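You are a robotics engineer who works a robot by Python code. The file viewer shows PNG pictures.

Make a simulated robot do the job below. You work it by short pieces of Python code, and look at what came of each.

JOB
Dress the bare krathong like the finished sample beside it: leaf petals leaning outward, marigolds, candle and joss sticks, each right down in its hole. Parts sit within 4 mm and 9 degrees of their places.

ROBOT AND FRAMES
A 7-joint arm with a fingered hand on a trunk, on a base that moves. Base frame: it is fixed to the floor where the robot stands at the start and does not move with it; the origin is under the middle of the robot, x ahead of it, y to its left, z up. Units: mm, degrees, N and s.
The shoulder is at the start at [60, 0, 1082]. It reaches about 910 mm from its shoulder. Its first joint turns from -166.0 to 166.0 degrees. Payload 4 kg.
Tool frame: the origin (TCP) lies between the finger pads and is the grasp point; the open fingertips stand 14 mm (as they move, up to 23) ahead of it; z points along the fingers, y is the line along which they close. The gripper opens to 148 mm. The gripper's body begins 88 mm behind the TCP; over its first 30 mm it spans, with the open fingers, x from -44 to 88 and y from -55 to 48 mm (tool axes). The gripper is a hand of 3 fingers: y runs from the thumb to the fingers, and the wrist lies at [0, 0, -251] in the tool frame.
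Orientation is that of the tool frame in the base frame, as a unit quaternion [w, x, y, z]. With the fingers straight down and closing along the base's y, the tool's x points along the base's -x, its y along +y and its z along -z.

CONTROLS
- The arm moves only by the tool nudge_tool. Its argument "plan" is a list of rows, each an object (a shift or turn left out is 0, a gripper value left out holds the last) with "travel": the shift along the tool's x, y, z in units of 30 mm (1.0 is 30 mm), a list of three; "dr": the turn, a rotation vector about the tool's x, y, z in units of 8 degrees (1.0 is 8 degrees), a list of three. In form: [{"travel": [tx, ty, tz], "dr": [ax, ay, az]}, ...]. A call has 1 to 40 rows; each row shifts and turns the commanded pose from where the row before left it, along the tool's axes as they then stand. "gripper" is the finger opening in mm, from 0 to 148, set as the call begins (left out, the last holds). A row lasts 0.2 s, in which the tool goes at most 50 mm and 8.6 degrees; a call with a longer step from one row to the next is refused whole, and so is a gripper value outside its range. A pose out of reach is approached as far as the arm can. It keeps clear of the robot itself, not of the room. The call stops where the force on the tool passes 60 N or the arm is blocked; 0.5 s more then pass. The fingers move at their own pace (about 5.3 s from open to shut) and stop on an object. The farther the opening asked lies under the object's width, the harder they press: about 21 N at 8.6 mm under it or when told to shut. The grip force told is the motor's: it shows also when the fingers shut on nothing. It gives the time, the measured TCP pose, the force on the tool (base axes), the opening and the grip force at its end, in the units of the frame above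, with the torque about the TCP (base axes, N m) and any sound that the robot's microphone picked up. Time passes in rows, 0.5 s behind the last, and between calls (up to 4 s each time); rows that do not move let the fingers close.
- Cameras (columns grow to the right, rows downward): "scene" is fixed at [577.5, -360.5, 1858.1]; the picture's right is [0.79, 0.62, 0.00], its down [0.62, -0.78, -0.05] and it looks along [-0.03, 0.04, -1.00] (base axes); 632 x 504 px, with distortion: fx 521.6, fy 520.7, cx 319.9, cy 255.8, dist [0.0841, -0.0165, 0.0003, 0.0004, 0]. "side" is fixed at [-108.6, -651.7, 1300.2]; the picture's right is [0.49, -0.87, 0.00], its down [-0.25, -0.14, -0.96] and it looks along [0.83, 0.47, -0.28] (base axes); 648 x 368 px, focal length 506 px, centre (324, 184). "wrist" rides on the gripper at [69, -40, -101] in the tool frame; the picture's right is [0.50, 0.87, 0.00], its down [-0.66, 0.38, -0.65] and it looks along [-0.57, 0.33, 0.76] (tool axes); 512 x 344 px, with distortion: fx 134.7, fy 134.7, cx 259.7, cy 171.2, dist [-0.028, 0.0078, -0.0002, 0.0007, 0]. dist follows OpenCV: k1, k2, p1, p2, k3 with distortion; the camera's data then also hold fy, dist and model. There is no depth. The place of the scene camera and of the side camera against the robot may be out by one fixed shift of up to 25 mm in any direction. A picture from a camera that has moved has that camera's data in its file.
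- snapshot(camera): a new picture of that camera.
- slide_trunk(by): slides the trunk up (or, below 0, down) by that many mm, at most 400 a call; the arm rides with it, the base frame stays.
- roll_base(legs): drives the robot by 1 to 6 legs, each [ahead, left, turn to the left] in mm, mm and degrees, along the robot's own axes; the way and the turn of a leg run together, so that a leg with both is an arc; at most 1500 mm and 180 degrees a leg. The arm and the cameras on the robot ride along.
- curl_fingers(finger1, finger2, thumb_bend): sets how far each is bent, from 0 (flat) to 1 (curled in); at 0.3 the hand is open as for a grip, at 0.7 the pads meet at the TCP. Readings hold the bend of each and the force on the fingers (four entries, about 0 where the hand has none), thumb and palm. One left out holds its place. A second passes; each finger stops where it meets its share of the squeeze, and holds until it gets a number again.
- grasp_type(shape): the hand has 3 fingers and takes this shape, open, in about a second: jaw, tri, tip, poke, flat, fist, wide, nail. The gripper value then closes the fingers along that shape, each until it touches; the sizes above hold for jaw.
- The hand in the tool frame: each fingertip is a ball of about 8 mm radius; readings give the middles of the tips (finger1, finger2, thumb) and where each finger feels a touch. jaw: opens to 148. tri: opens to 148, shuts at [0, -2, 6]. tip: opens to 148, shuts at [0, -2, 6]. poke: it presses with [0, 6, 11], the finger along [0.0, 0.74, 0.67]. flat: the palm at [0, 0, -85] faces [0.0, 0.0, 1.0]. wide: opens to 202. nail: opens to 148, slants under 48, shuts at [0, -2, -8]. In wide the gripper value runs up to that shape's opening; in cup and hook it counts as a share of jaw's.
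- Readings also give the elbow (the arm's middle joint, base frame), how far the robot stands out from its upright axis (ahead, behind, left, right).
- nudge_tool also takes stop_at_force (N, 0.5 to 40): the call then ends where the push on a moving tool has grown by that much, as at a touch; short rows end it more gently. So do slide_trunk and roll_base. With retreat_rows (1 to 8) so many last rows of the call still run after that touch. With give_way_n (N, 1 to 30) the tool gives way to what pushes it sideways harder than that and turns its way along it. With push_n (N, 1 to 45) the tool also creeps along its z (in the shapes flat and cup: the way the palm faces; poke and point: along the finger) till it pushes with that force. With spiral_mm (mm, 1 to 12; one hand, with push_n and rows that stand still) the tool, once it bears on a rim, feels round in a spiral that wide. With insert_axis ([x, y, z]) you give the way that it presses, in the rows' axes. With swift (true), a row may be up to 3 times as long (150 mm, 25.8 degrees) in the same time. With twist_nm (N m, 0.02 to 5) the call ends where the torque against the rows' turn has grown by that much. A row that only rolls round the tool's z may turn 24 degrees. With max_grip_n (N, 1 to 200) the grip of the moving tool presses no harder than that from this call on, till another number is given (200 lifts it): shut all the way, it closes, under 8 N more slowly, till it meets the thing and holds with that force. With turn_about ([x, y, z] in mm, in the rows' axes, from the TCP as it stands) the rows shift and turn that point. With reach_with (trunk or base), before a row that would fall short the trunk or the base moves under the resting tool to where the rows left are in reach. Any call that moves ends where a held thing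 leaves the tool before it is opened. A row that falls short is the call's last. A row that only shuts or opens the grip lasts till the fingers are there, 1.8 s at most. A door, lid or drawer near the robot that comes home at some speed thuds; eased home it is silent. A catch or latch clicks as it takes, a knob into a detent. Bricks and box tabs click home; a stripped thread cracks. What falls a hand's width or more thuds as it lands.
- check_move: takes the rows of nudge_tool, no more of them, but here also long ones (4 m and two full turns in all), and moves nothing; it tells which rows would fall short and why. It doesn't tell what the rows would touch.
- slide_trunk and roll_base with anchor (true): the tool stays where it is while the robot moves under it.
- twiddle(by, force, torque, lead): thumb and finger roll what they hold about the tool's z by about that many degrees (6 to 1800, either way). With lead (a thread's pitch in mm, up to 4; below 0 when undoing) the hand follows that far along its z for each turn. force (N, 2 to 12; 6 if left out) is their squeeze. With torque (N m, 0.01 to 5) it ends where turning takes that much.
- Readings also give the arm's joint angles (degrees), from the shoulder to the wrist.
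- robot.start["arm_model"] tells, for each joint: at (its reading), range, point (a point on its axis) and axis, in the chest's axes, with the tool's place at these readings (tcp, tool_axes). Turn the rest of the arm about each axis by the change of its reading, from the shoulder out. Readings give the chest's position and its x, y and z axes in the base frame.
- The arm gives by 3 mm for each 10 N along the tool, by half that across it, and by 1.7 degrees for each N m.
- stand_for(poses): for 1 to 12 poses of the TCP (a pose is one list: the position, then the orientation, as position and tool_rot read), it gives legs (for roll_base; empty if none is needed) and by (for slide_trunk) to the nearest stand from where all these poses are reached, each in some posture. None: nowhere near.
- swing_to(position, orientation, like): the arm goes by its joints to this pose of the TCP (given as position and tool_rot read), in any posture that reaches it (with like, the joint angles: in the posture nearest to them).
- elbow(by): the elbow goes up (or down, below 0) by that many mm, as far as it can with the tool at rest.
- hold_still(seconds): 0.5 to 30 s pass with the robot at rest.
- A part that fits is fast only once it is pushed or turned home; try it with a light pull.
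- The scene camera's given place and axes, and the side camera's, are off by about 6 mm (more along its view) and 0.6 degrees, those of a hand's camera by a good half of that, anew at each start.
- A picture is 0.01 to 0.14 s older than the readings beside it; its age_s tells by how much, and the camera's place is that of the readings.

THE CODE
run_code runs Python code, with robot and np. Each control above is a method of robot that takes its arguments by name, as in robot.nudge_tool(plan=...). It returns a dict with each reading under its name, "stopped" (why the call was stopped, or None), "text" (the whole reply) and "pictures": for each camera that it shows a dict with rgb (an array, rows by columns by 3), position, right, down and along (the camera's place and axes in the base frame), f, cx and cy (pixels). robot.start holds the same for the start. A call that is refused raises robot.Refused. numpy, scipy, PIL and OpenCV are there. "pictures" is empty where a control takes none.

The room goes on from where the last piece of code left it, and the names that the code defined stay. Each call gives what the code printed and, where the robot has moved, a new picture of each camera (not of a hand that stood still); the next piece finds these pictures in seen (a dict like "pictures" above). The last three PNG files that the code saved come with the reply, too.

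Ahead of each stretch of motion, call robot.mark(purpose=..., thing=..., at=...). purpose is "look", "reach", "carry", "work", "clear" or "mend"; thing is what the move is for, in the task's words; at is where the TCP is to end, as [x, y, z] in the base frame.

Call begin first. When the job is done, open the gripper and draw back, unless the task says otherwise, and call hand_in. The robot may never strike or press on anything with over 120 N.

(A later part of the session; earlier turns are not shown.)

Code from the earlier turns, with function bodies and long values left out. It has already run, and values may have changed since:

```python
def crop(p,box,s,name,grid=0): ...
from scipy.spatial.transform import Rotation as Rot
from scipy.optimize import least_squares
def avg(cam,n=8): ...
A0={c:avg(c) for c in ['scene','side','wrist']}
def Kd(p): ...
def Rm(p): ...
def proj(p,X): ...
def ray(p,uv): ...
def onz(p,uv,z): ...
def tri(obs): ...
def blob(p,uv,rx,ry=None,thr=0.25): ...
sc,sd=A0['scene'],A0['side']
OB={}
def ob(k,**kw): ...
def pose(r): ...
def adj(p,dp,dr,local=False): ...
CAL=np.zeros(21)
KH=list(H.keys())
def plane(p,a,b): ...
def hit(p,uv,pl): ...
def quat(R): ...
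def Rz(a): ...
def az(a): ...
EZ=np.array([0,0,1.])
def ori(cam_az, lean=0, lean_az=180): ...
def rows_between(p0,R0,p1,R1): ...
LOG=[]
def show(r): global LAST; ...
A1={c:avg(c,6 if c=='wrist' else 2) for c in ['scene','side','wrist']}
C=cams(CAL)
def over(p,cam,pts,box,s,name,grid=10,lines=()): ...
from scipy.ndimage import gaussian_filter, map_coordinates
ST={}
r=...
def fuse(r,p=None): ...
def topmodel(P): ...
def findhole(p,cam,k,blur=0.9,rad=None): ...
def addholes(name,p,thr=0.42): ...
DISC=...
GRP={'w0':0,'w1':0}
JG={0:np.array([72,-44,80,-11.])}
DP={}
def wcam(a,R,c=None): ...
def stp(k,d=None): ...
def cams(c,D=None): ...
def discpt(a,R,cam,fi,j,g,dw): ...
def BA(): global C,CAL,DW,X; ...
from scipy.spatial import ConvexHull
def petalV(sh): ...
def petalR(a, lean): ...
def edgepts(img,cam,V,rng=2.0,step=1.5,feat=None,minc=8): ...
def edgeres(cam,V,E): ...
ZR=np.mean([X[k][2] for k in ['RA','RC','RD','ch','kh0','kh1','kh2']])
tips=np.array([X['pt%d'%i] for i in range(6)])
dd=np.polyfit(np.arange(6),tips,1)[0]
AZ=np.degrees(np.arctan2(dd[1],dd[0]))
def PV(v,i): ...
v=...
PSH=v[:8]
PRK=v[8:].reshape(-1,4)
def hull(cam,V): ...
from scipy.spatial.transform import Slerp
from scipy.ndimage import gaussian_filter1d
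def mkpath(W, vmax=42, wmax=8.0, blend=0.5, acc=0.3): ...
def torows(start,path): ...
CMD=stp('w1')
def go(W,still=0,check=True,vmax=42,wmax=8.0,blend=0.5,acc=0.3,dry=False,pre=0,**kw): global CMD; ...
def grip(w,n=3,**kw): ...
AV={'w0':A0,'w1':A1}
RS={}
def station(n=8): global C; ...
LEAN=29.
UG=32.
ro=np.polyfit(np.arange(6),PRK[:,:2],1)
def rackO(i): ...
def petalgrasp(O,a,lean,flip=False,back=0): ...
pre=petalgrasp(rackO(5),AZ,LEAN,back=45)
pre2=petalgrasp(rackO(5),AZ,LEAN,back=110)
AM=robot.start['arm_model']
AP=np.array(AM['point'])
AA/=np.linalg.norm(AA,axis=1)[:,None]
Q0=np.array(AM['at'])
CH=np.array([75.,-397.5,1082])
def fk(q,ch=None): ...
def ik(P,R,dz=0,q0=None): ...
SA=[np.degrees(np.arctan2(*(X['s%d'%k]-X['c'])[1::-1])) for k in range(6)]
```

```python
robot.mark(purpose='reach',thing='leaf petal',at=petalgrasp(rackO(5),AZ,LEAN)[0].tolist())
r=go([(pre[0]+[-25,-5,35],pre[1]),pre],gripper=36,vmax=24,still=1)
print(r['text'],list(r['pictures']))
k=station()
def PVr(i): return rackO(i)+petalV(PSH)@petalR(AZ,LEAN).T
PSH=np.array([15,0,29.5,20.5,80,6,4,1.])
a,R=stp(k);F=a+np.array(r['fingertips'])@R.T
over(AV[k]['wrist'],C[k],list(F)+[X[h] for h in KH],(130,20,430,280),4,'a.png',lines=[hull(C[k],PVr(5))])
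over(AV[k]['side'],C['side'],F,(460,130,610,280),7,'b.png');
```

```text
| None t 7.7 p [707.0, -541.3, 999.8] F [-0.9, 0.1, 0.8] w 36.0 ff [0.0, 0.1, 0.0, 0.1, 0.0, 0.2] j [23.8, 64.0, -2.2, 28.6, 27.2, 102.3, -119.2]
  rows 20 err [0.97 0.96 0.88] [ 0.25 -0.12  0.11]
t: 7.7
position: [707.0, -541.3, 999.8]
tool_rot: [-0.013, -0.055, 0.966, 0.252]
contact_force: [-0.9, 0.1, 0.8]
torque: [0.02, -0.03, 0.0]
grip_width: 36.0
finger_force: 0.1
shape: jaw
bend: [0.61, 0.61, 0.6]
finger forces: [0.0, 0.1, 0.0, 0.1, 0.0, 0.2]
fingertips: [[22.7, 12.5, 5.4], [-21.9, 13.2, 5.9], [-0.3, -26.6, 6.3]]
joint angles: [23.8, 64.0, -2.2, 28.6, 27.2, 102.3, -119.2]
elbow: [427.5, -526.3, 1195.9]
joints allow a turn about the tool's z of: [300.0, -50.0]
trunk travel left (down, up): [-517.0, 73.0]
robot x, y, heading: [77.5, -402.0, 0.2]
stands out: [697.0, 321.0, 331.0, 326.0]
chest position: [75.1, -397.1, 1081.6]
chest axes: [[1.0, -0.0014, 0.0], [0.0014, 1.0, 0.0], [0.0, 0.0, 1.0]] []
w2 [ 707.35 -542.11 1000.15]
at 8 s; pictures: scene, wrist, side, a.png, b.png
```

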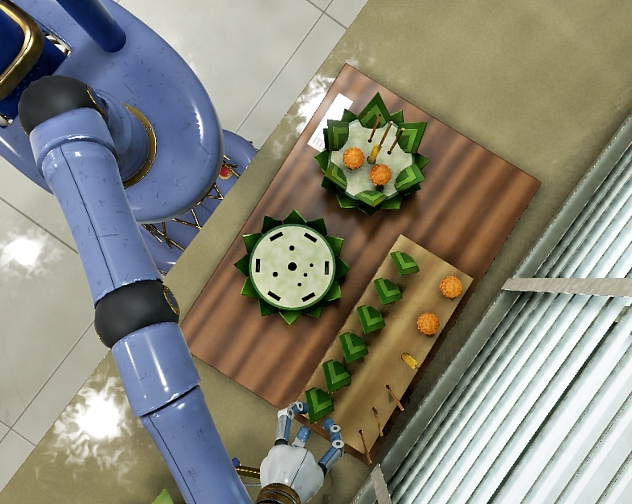

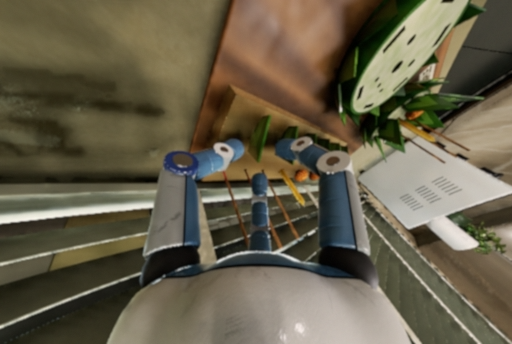

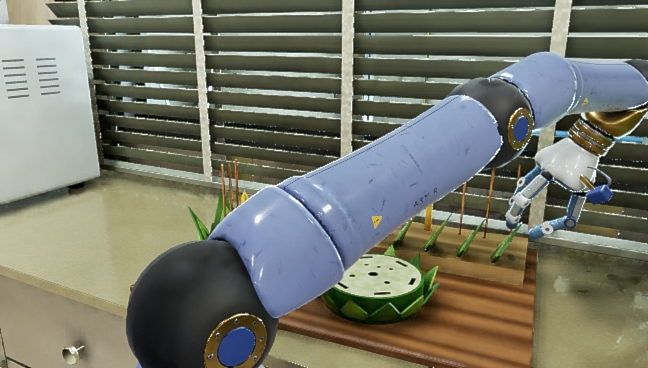

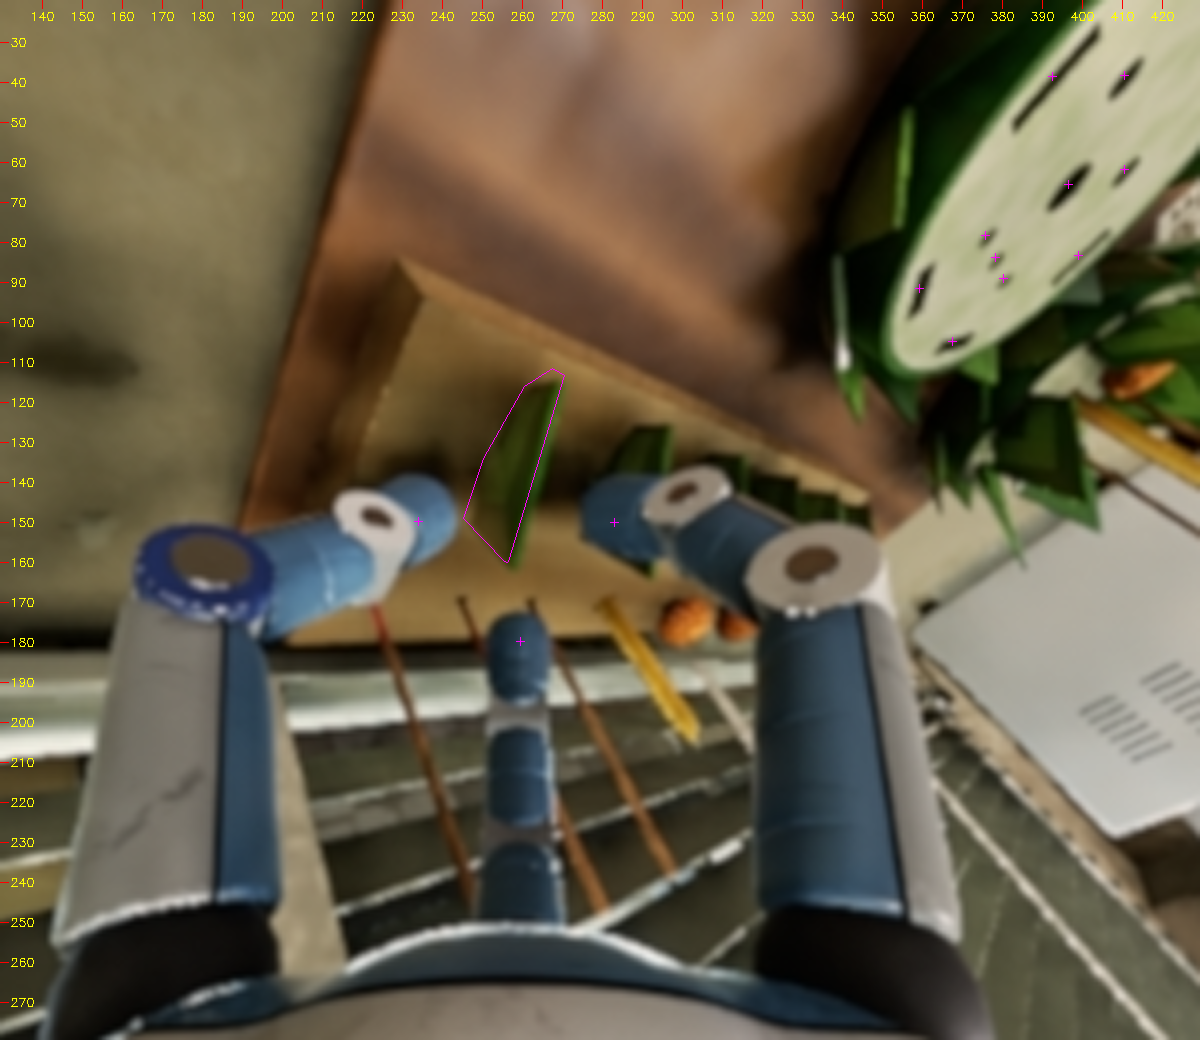

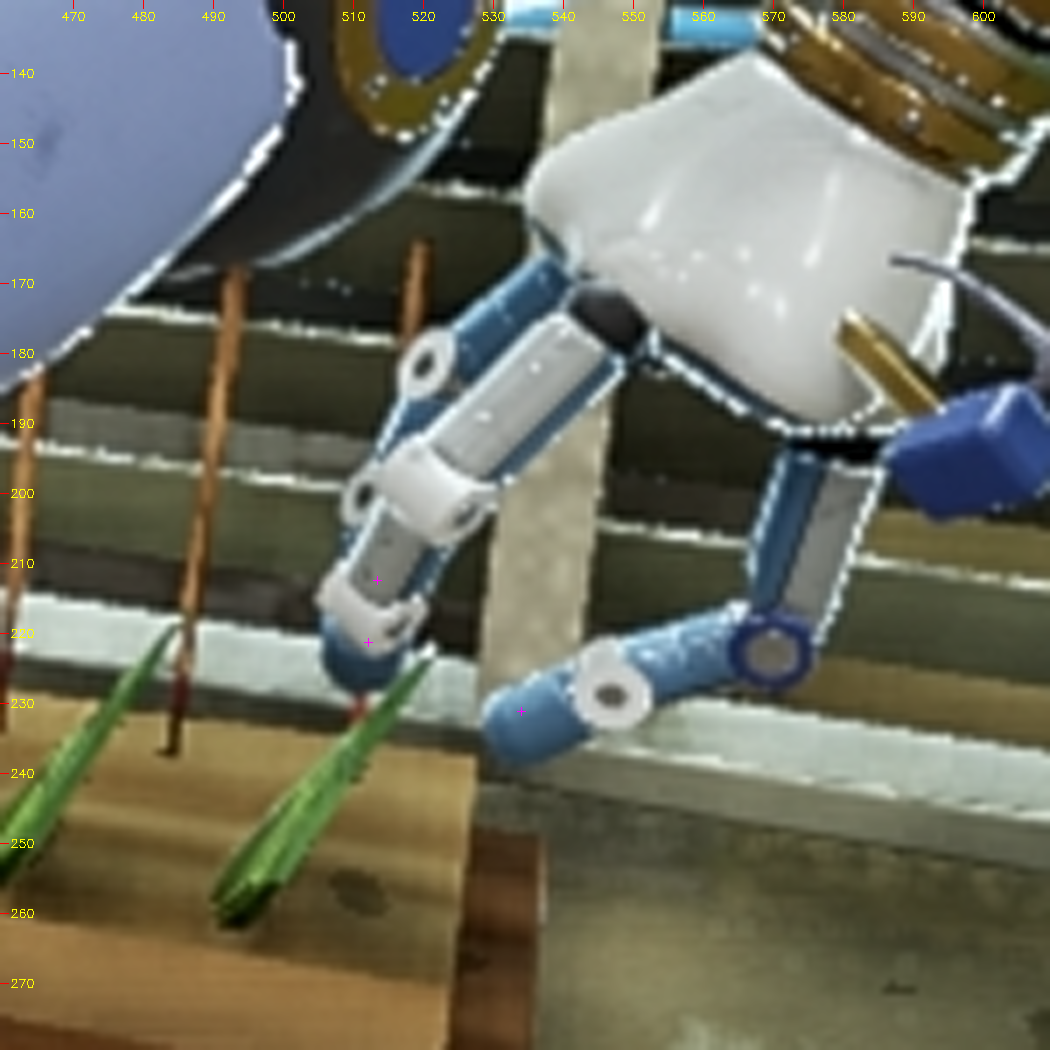

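```python
addholes(k,AV[k]['wrist'])
GRP[k]=1;JG[1]=np.array([62,-38,40,-10.])
DISC+=[(k,'side',2,2,(569.8,222.8)),(k,'side',2,3,(546.8,228.8)),(k,'side',1,2,(520.2,181.8)),(k,'side',1,3,(511.4,200.2)),(k,'side',0,2,(526.3,202.6)),(k,'side',0,3,(516.8,218.8)),(k,k,2,2,(182.2,159.8)),(k,k,2,3,(223.5,148.8)),(k,k,0,2,(332.3,160.3)),(k,k,0,3,(299.9,142.5))]
ob('pt5',w2=(257.8,161.5));ob('kh1',w2=(245,169.3));ob('kh0',w2=(262.4,169.5));ob('MB',w2=(301,175));ob('ch',w2=(281,169.7))
BA();print(JG,DP[k])
def refit_rack():
    global ZR,ro,PRK,AZ
    ZR=np.mean([X[k][2] for k in ['RA','RC','RD','ch','kh0','kh1','kh2']])
    tips=np.array([X['pt%d'%i] for i in range(6)]);dd=np.polyfit(np.arange(6),tips,1)[0];AZ=np.degrees(np.arctan2(dd[1],dd[0]))
    v=np.r_[PSH,PRK.ravel()];v[11::4]=0
    for it in range(4):
        E={(c,i):edgepts(A0[c]['rgb'],C[c],PV(v,i),rng=1.5,feat=lum) for c in ('scene','side') for i in range(6)}
        v=least_squares(lambda v:np.concatenate([edgeres(C[c],PV(v,i),e)/.3 for (c,i),e in E.items()]+[v[11::4]/.7,(v[:8]-PSH)/.3]),v,loss='cauchy').x
    PRK=v[8:].reshape(-1,4);ro=np.polyfit(np.arange(6),PRK[:,:2],1);print(v[:8],AZ,ZR);print(PRK)
lum=lambda im:im.astype(float)@[.3,.59,.11]
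refit_rack()
CMD=stp(k)
G=petalgrasp(rackO(5),AZ,LEAN)
r=go([G],vmax=14)
k=station(4);kopen=k
r=grip(0,n=6,max_grip_n=15)
k=station();print(r['text'])
a,R=stp(k);F=a+np.array(r['fingertips'])@R.T
over(AV[k]['wrist'],C[k],F,(180,70,340,220),7,'a.png',lines=[hull(C[k],PVr(5))])
over(AV[k]['side'],C['side'],F,(460,190,580,290),9,'b.png',lines=[hull(C['side'],PVr(5))]);
```

```text
c [0.2 1.1] 0.15 ; m1 [0.2 1. ] 0.21 ; m2 [0.3 1.2] 0.15 ; j1 [0.6 0.8] 0.17 ; j2 [0.4 1. ] 0.19 ; j3 [0.4 0.9] 0.19 ; s0 [0.6 0.8] 0.16 ; s1 [0.5 0.8] 0.17 ; s2 [0.6 0.8] 0.16 ; s4 [0.3 1.5] 0.24 ; s5 [0.3 1.3] 0.15 ; 
cal [[-5.76, 6.86, -13.21], [-0.48, -0.07, 1.94], [0.25, -0.25, 0.28], [0.04, 0.58, -3.26], [-0.12, 0.09, 0.17], [0.67, 0.38, -0.58], [0.08, -0.02, -0.01]] cost 73.5 c [ 523.38 -365.18  939.23] rack [ 787.02 -469.85  926.03] pt5 [ 706.25 -542.39  996.1 ]
{0: array([ 66.45, -46.41,  78.08, -14.73]), 1: array([ 54.65, -40.54,  39.17,  -8.31])} [-0.24 -0.23 -0.28 -0.02  0.01  0.  ]
[16.53 -3.65 29.73 18.45 78.23  9.53  2.25  1.13] -83.538053761867 925.9801427440503
[[ 670.56 -228.1    28.18    1.82]
 [ 677.94 -283.31   28.34    0.33]
 [ 684.15 -339.75   27.61    0.08]
 [ 689.65 -395.22   27.7     2.26]
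 [ 695.95 -450.23   28.17    2.65]
 [ 702.8  -506.13   27.81    0.19]]
| None t 9.2 p [702.4, -521.8, 959.5] F [0.0, -0.1, 0.3] w 36.0 ff [0.0, 0.1, 0.0, 0.0, 0.0, 0.0] j [21.8, 59.5, -2.1, 44.3, 26.4, 91.4, -122.5]
  rows 6 err [-1.93 -0.38 -1.41] [-0.49  0.17  0.1 ]
w3 [ 702.79 -521.34  959.57]
| None t 12.0 p [702.3, -521.4, 959.9] F [-0.7, 1.4, 0.0] w 8.2 ff [11.5, 12.1, 0.0, 0.0, 15.8, 0.0] j [21.7, 59.4, -2.1, 44.4, 26.4, 91.4, -122.5]
  tips [[6.2, 5.4, 4.5], [-6.4, 4.9, 4.4], [0.3, -10.5, 6.1]]
w4 [ 702.69 -520.95  959.96]
t: 12.0
position: [702.3, -521.4, 959.9]
tool_rot: [-0.016, -0.055, 0.968, 0.246]
contact_force: [-0.7, 1.4, 0.0]
mean force: [-0.06, 0.44, 0.06]
torque: [-0.02, -0.03, 0.01]
grip_width: 8.2
finger_force: 15.1
shape: jaw
bend: [0.71, 0.71, 0.68]
finger forces: [11.5, 12.1, 0.0, 0.0, 15.8, 0.0]
fingertips: [[6.2, 5.4, 4.5], [-6.4, 4.9, 4.4], [0.3, -10.5, 6.1]]
touch: [[3.8, 1.1, 4.0], [-5.5, 0.8, 5.1], [-1.1, -7.2, 6.7]]
joint angles: [21.7, 59.4, -2.1, 44.4, 26.4, 91.4, -122.5]
elbow: [419.2, -514.1, 1223.5]
joints allow a turn about the tool's z of: [300.0, -50.0]
trunk travel left (down, up): [-517.0, 73.0]
robot x, y, heading: [77.5, -402.0, 0.2]
stands out: [696.0, 321.0, 331.0, 321.0]
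chest position: [75.1, -397.0, 1081.6]
chest axes: [[1.0, -0.0013, -0.0001], [0.0013, 1.0, -0.0002], [0.0001, 0.0002, 1.0]]
at 12 s; pictures: scene, wrist, side, a.png, b.png
```

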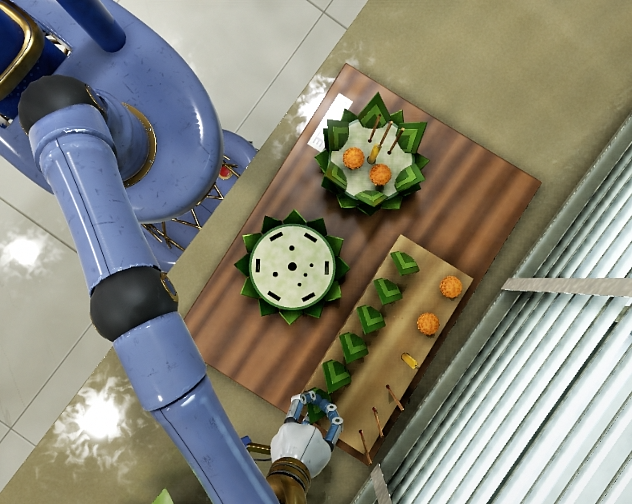

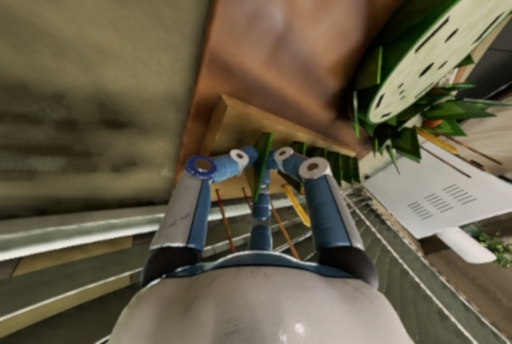

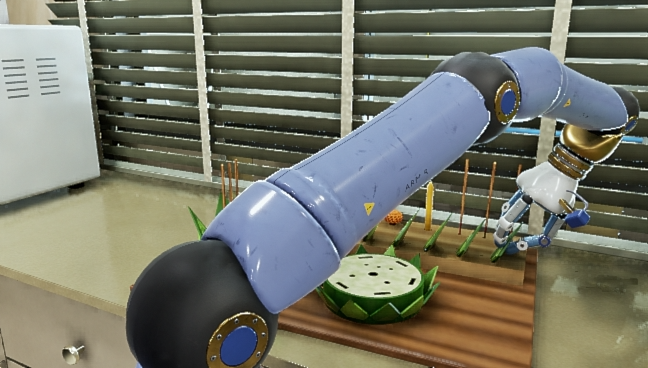

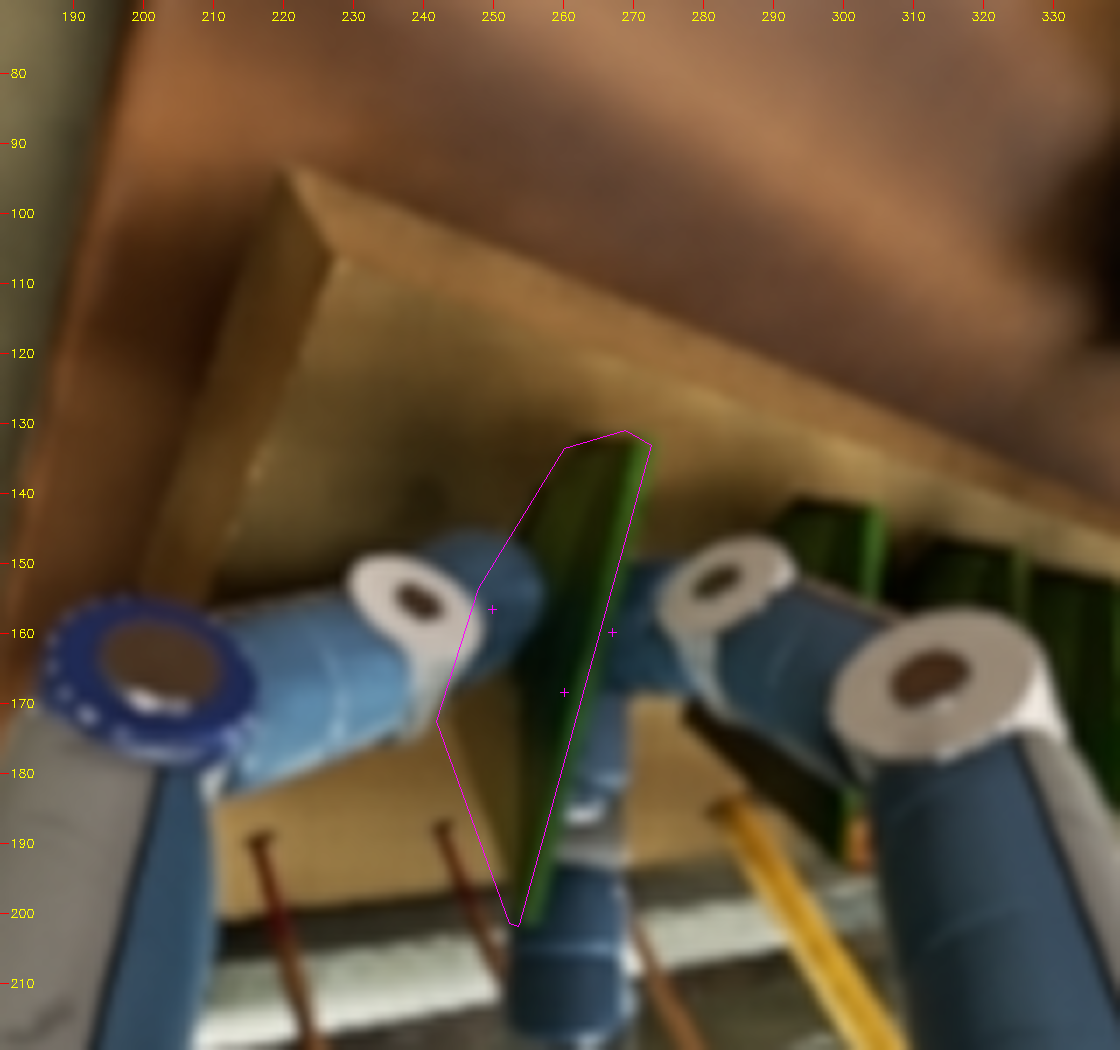

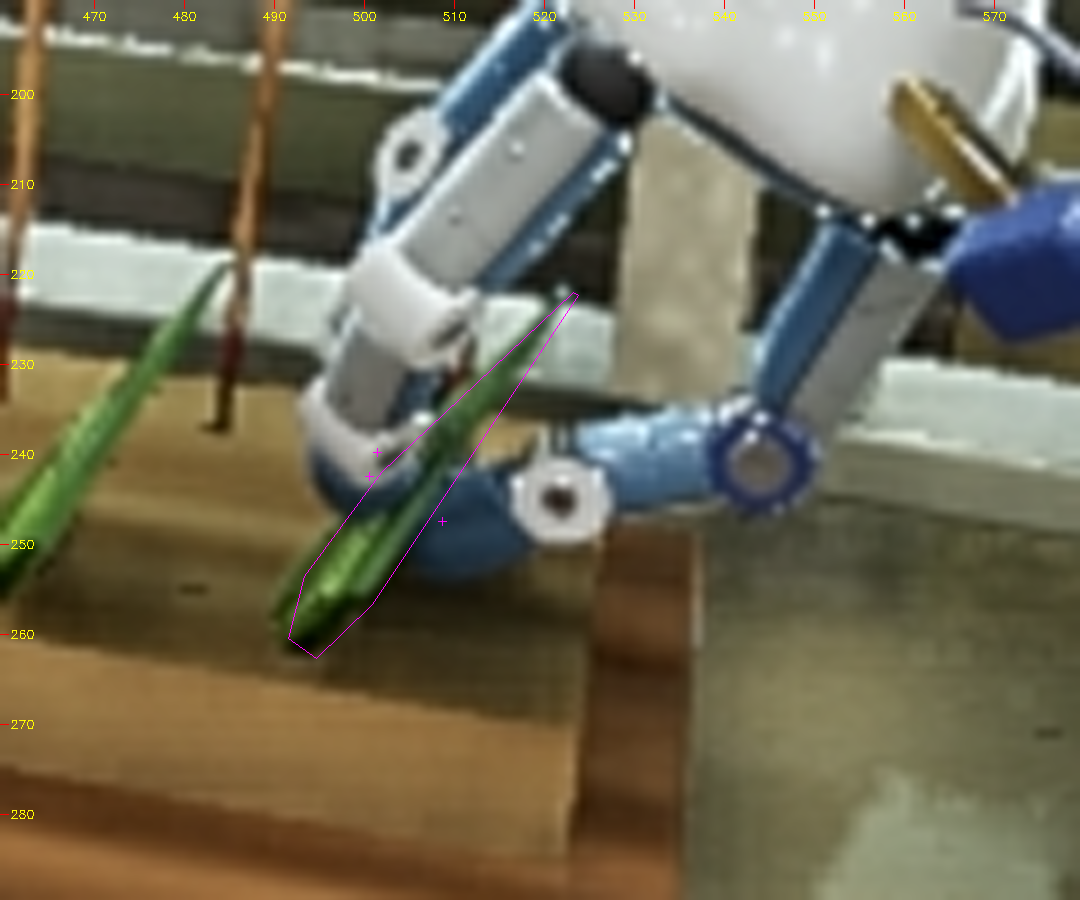

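```python
def inv(T): return -T[1].T@T[0],T[1].T
def mul(A,B): return A[0]+A[1]@B[0],A[1]@B[1]
def up(T,h): return T[0]+np.array([0,0,h]) if np.isscalar(h) else T[0]+np.array(h),T[1]
LEAN=28.3
HP=mul(inv(stp(k)),(rackO(5),petalR(AZ,LEAN)));print(HP[0],np.degrees(Rot.from_matrix(HP[1]@np.diag([1,-1,-1])).as_rotvec()))
SA=[np.degrees(np.arctan2(*(X['s%d'%j]-X['c'])[1::-1])) for j in range(6)]
def slotpose(j,h,lean=25.): return mul((X['s%d'%j]+[0,0,h],petalR(SA[j],lean)),inv(HP))
CMD=stp(k)
robot.mark(purpose='carry',thing='leaf petal',at=slotpose(4,0)[0].tolist())
T=slotpose(4,34)
r=go([up(CMD,az(AZ)*2+[0,0,70]),up(T,20),T],vmax=24,still=1)
k=station();a,R=stp(k)
def PVh(k,HP):
    T=mul(stp(k),HP);return T[0]+petalV(PSH)@T[1].T
def views(k,P,pts=(),lines=lambda c:[],sz=(70,50,45),cs=('wrist','side','scene')):
    for c,n,h in zip(cs,'abc',sz):
        cam=C[k] if c=='wrist' else C[c];u=proj(cam,P)[0].round().astype(int);sh=AV[k][c]['rgb'].shape
        x0=int(np.clip(u[0]-h,0,sh[1]-2*h));y0=int(np.clip(u[1]-h,0,sh[0]-2*h))
        over(AV[k][c],cam,pts,(x0,y0,x0+2*h,y0+2*h),int(500/h),n+'.png',lines=lines(cam));print(c,(x0,y0),int(500/h),end='; ')
views(k,mul(stp(k),HP)[0],[X[h] for h in KH],lambda c:[hull(c,PVh(k,HP))]);print(r['fingertips'])
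```

```text
[-1.73 -3.31 36.87] [ 0.24 -0.23 -0.04]
| None t 15.5 p [532.8, -435.0, 1008.4] F [-0.8, 1.2, -0.7] w 9.0 ff [11.4, 12.3, 0.0, 0.0, 20.0, 0.1] j [17.1, 19.6, -3.1, 104.7, 25.4, 69.9, -128.8]
  rows 16 err [2.58 2.37 0.41] [ 0.48 -0.05  0.  ]
w5 [ 533.12 -436.06 1008.65]
wrist (186, 75) 7; side (363, 208) 10; scene (229, 252) 11; [[5.6, 5.0, 2.8], [-7.5, 5.1, 2.7], [-0.3, -11.2, 5.9]]
at 16 s; pictures: scene, wrist, side, a.png, b.png, c.png
```

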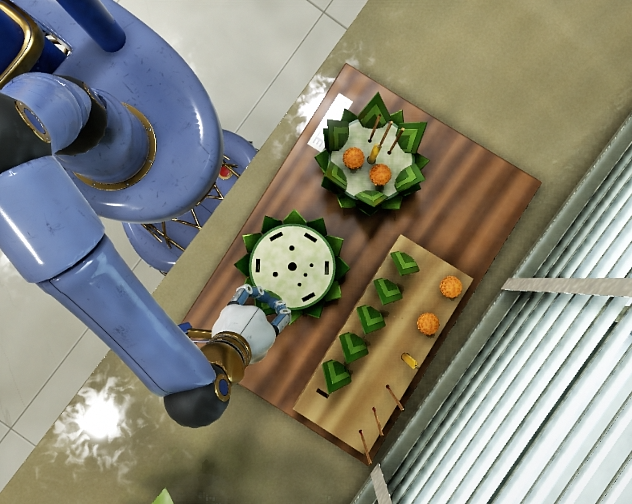

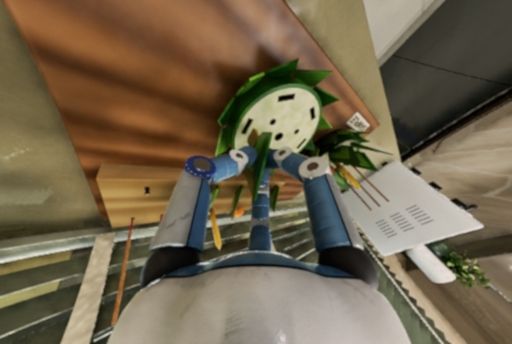

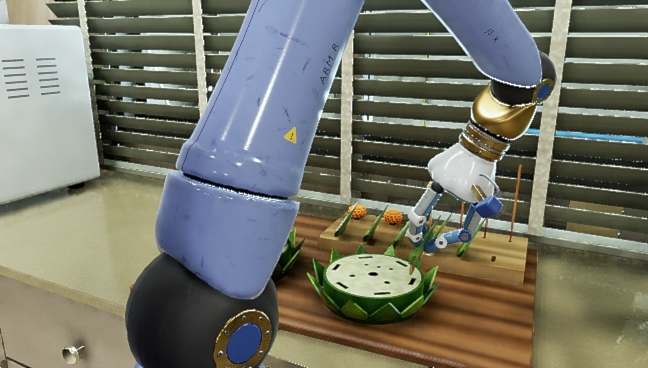

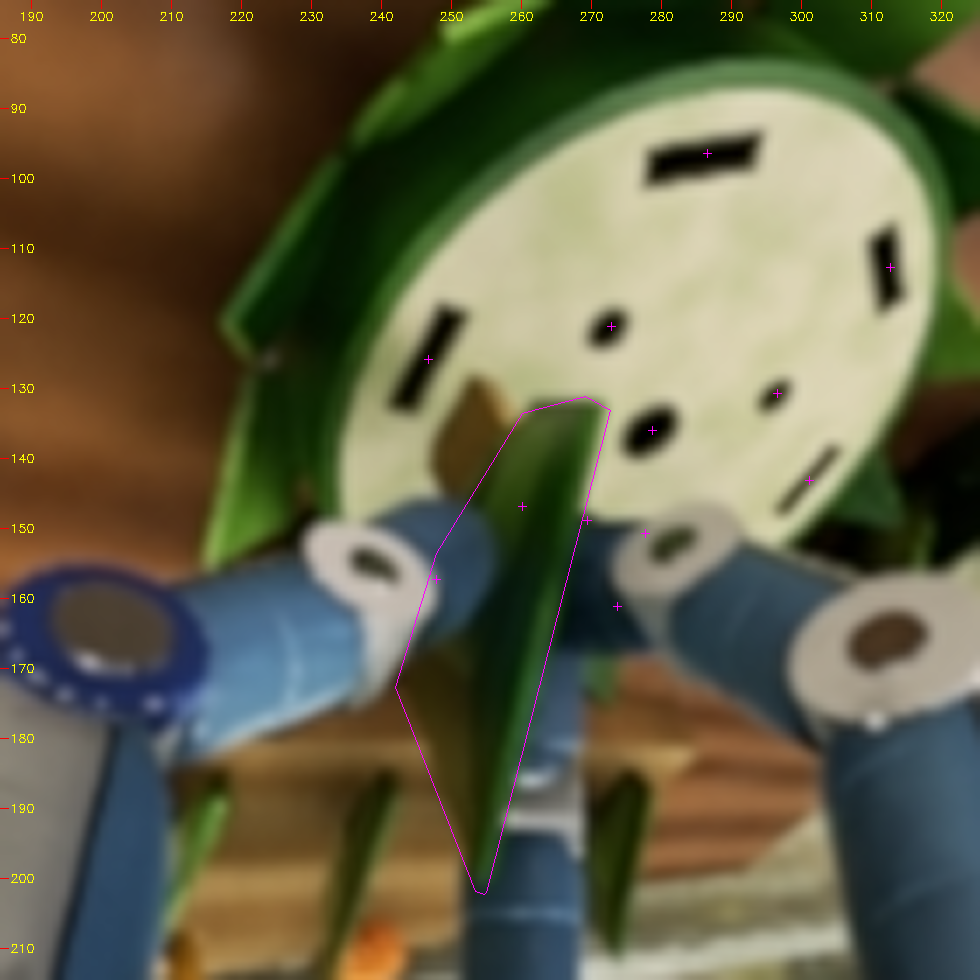

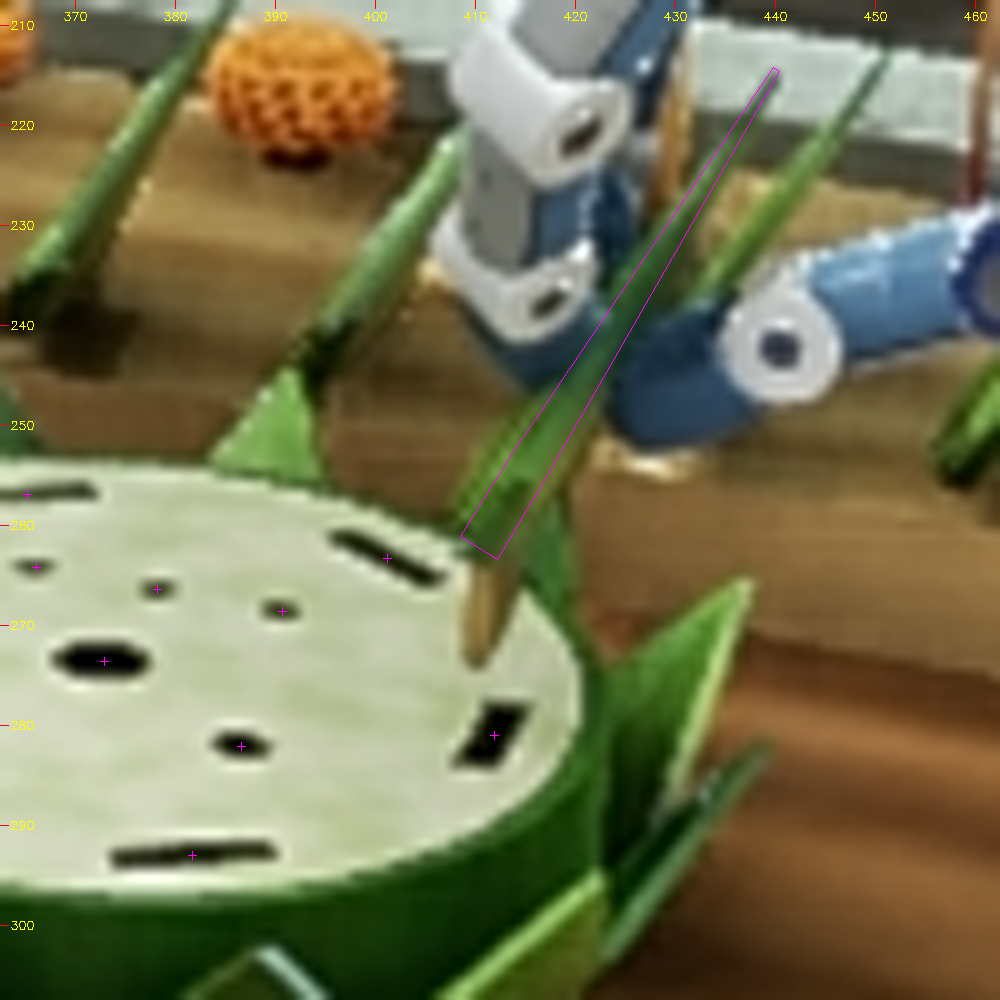

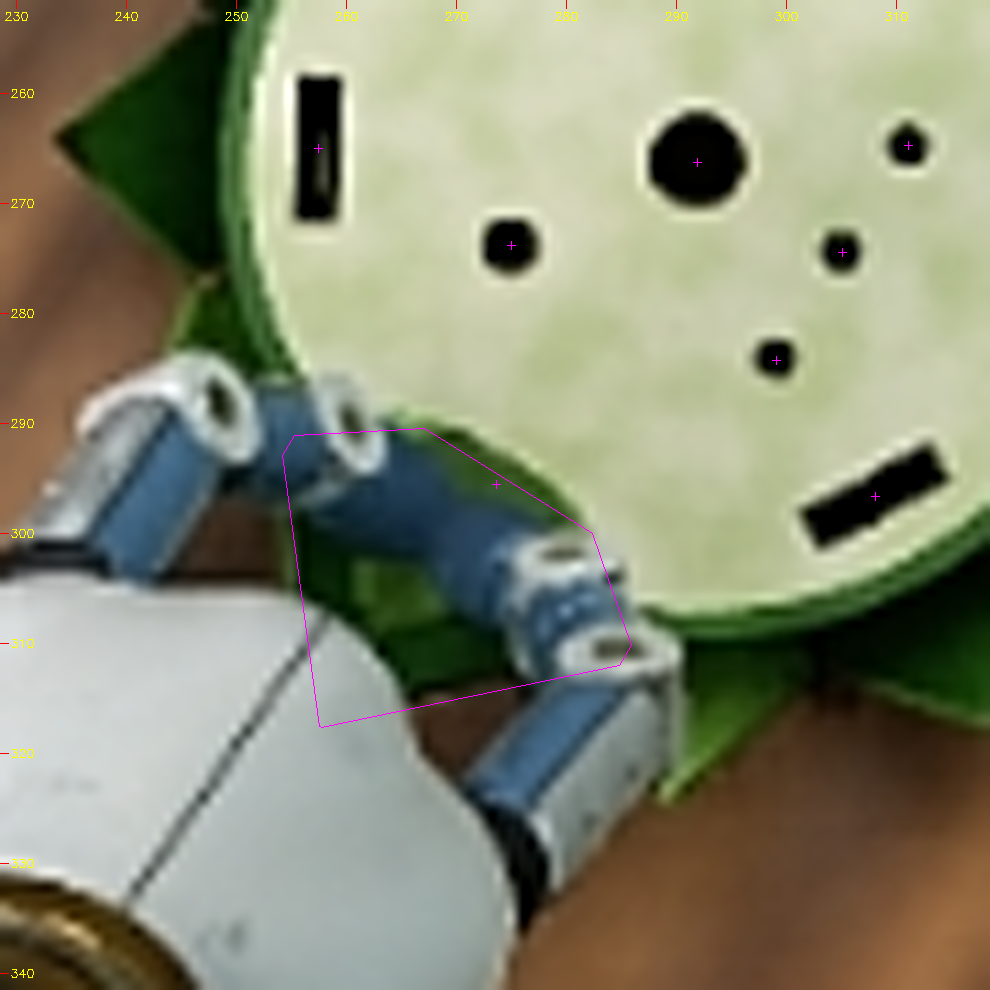

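```python
for kk in ('w3',k): addholes(kk,AV[kk]['wrist'],thr=0.33)
for h in ('j1','j2','j3','s0','s5'): OB[h].pop(k,None)
BA();print(DP[k])
crop(AV[k]['wrist'],(235,112,280,157),22,'a.png',5)
crop(AV[k]['side'],(395,248,435,288),24,'b.png',5)
crop(AV[k]['scene'],(305,370,350,410),20,'c.png',5)
u=blob(AV[k]['scene'],(322.5,393.5),8,thr=0.5);print(u,onz(C['scene'],u,ZR),rackO(5))
u2=blob(AV[k]['side'],(493,258.3),6,thr=0.5);print(u2,tri([(C['scene'],u),(C['side'],u2)]))
```

```text
c [-0.1 -0.7] 0.14 ; m1 [-0.2 -0.6] 0.21 ; m2 [ 0.  -0.9] 0.17 ; j1 [ 0.2 -0.7] 0.23 ; j2 [ 0.  -0.6] 0.21 ; j3 [ 0.  -0.7] 0.24 ; s0 [ 0.1 -0.6] 0.2 ; s1 [-0.  -0.5] 0.23 ; s2 [ 0.4 -1. ] 0.38 x; s4 [ 0.  -0.8] 0.14 ; s5 [-0.1 -0.5] 0.16 ; 
c [-0.3  0.4] 0.13 ; m1 [-0.5  0.5] 0.13 ; m2 [-0.4  0.5] 0.07 ; j1 [3.5 1.9] 0.67 x; j2 [-0.9  2.1] 0.91 x; j3 [2.6 1.5] 0.77 x; s0 [-3.4  1.4] 0.84 x; s1 [-0.3  0.3] 0.24 ; s2 [-0.5  0.6] 0.09 ; s3 [-0.5  0.8] 0.09 ; s4 [-0.4  0.7] 0.33 x; s5 [3.5 1.2] 0.9 x; 
cal [[-5.72, 6.85, -13.25], [-0.5, -0.19, 1.87], [0.24, -0.25, 0.27], [0.06, 0.7, -3.16], [-0.11, 0.08, 0.17], [0.71, 0.38, -0.59], [0.08, -0.02, -0.05]] cost 77.0 c [ 523.43 -365.18  939.13] rack [ 787.02 -469.92  925.88] pt5 [ 706.19 -542.45  995.97]
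[-0.78 -0.09 -0.1  -0.    0.01  0.01]
[322.04 392.8 ] [ 701.3  -504.65  925.98] [ 702.6  -506.15  925.98]
[493.01 258.38] (array([ 701.42, -504.84,  925.25]), array([0.08, 0.08]))
at 16 s; pictures: a.png, b.png, c.png
```

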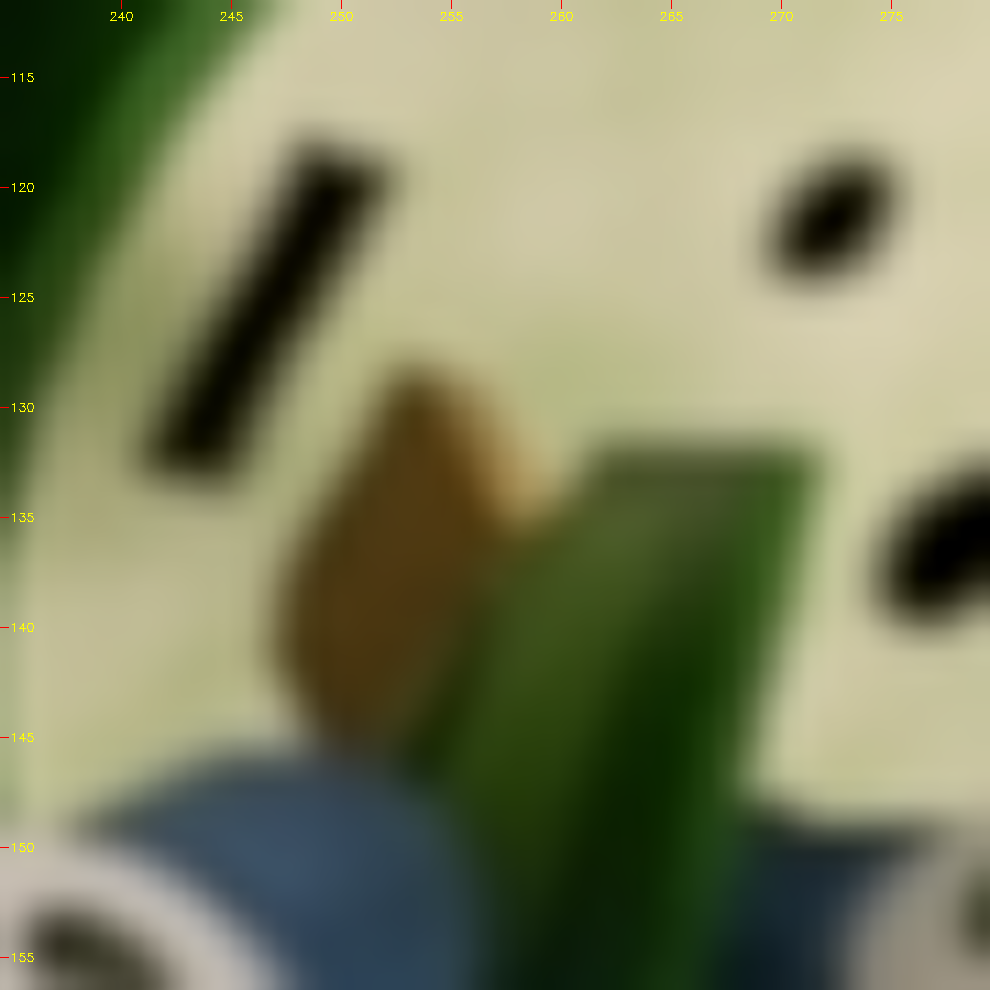

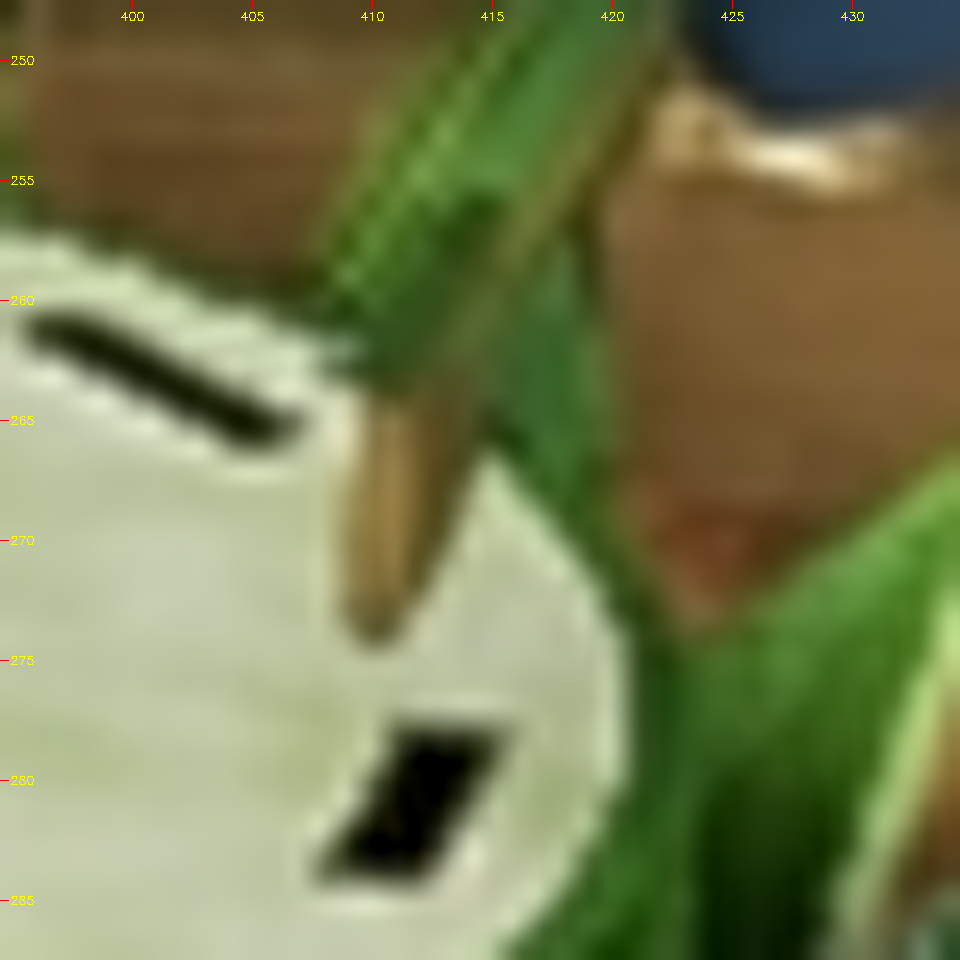

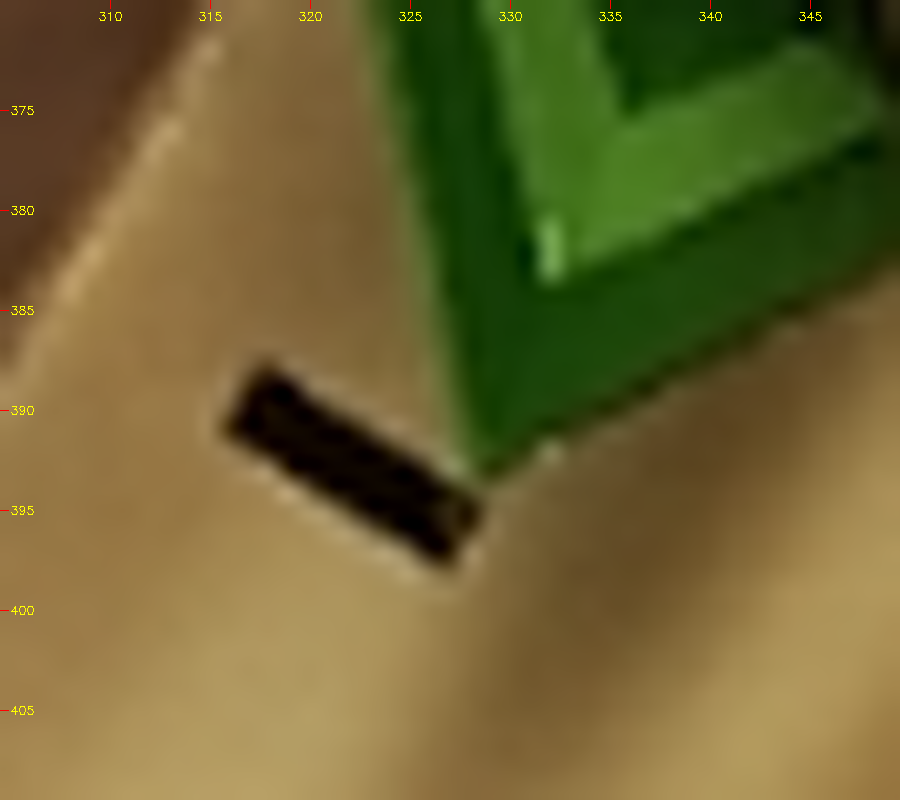

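```python
def tabV(ts):
    w,t,L,ch,w2,t2=ts
    return np.array([[s*x,n*y/2,z] for x,y,z in ((w,t,2),(w,t,-L+ch),(w2,t2,-L)) for s in (-1,1) for n in (-1,1)])
def brightedges(img,cam,V,rng,lo=140):
    Lm=lum(img);out=[]
    for e in edgepts(img,cam,V,rng=rng,step=1.0,feat=lum,minc=12):
        q,n=e[4],e[3];o=q+1.8*n;i_=q-1.5*n
        ci=[map_coordinates(img[...,c].astype(float),[[i_[1]],[i_[0]]],order=1)[0] for c in range(3)]
        if map_coordinates(Lm,[[o[1]],[o[0]]],order=1)[0]>lo and ci[0]>ci[1]: out.append(e)
    return out
TS=np.array([10,4,20,4,8,2.])
def tabpose(j,v): return X['s%d'%j]+petalR(SA[j],0)@v[:3],petalR(SA[j],0)@Rot.from_rotvec(np.radians(v[3:6])).as_matrix()
def TVw(j,v,ts): 
    T=tabpose(j,v);return T[0]+tabV(ts)@T[1].T
def fittab(k,j,v0,cs=('wrist','side'),free=False,sp=(1.5,1.5,1.5,2,2,2)):
    v=np.r_[v0,TS];cm={c:(C[k] if c=='wrist' else C[c]) for c in cs}
    for it in range(6):
        E={c:brightedges(AV[k][c]['rgb'],cm[c],TVw(j,v,v[6:]),2.5 if it<2 else 1.5) for c in cs}
        s=least_squares(lambda v:np.concatenate([edgeres(cm[c],TVw(j,v,v[6:]),E[c])/.4 for c in cs]+[(v[:6]-v0)/sp,(v[6:]-TS)/(.7 if free else .01)]),v,loss='soft_l1');v=s.x
    T=tabpose(j,v);tip=(T[0]-T[1][:,2]*v[8]-X['s%d'%j])@petalR(SA[j],0)
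    print('prior',v0,'\nfit',v,{c:(len(E[c]),edgeres(cm[c],TVw(j,v,v[6:]),E[c]).std().round(2) if E[c] else 0) for c in cs},'tip(across,out,up)',tip)
    return v
SA=[np.degrees(np.arctan2(*(X['s%d'%j]-X['c'])[1::-1])) for j in range(6)]
PT=(np.zeros(3),petalR(0,25).T@petalR(0,0))  # tab frame in blade frame
def prior(k,j,HT):
    T=mul(inv((X['s%d'%j],petalR(SA[j],0))),mul(stp(k),HT));return np.r_[T[0],np.degrees(Rot.from_matrix(T[1]).as_rotvec())]
v=fittab(k,4,prior(k,4,mul(HP,PT)),free=True)
views(k,tabpose(4,v)[0]-[0,0,12],[X['s4']],lambda c:[hull(c,TVw(4,v,v[6:]))],sz=(25,22),cs=('wrist','side'))
```

```text
prior [-2.32 -1.24 34.76 -0.46  0.19  0.01] 
fit [-2.38 -1.54 33.64 -0.87 -0.02 -0.03  8.44  4.03 20.21  4.    8.    2.3 ] {'wrist': (16, np.float64(0.13)), 'side': (10, np.float64(0.2))} tip(across,out,up) [-2.37 -1.85 13.43]
wrist (227, 113) 20; side (390, 245) 22;
at 16 s; pictures: a.png, b.png
```

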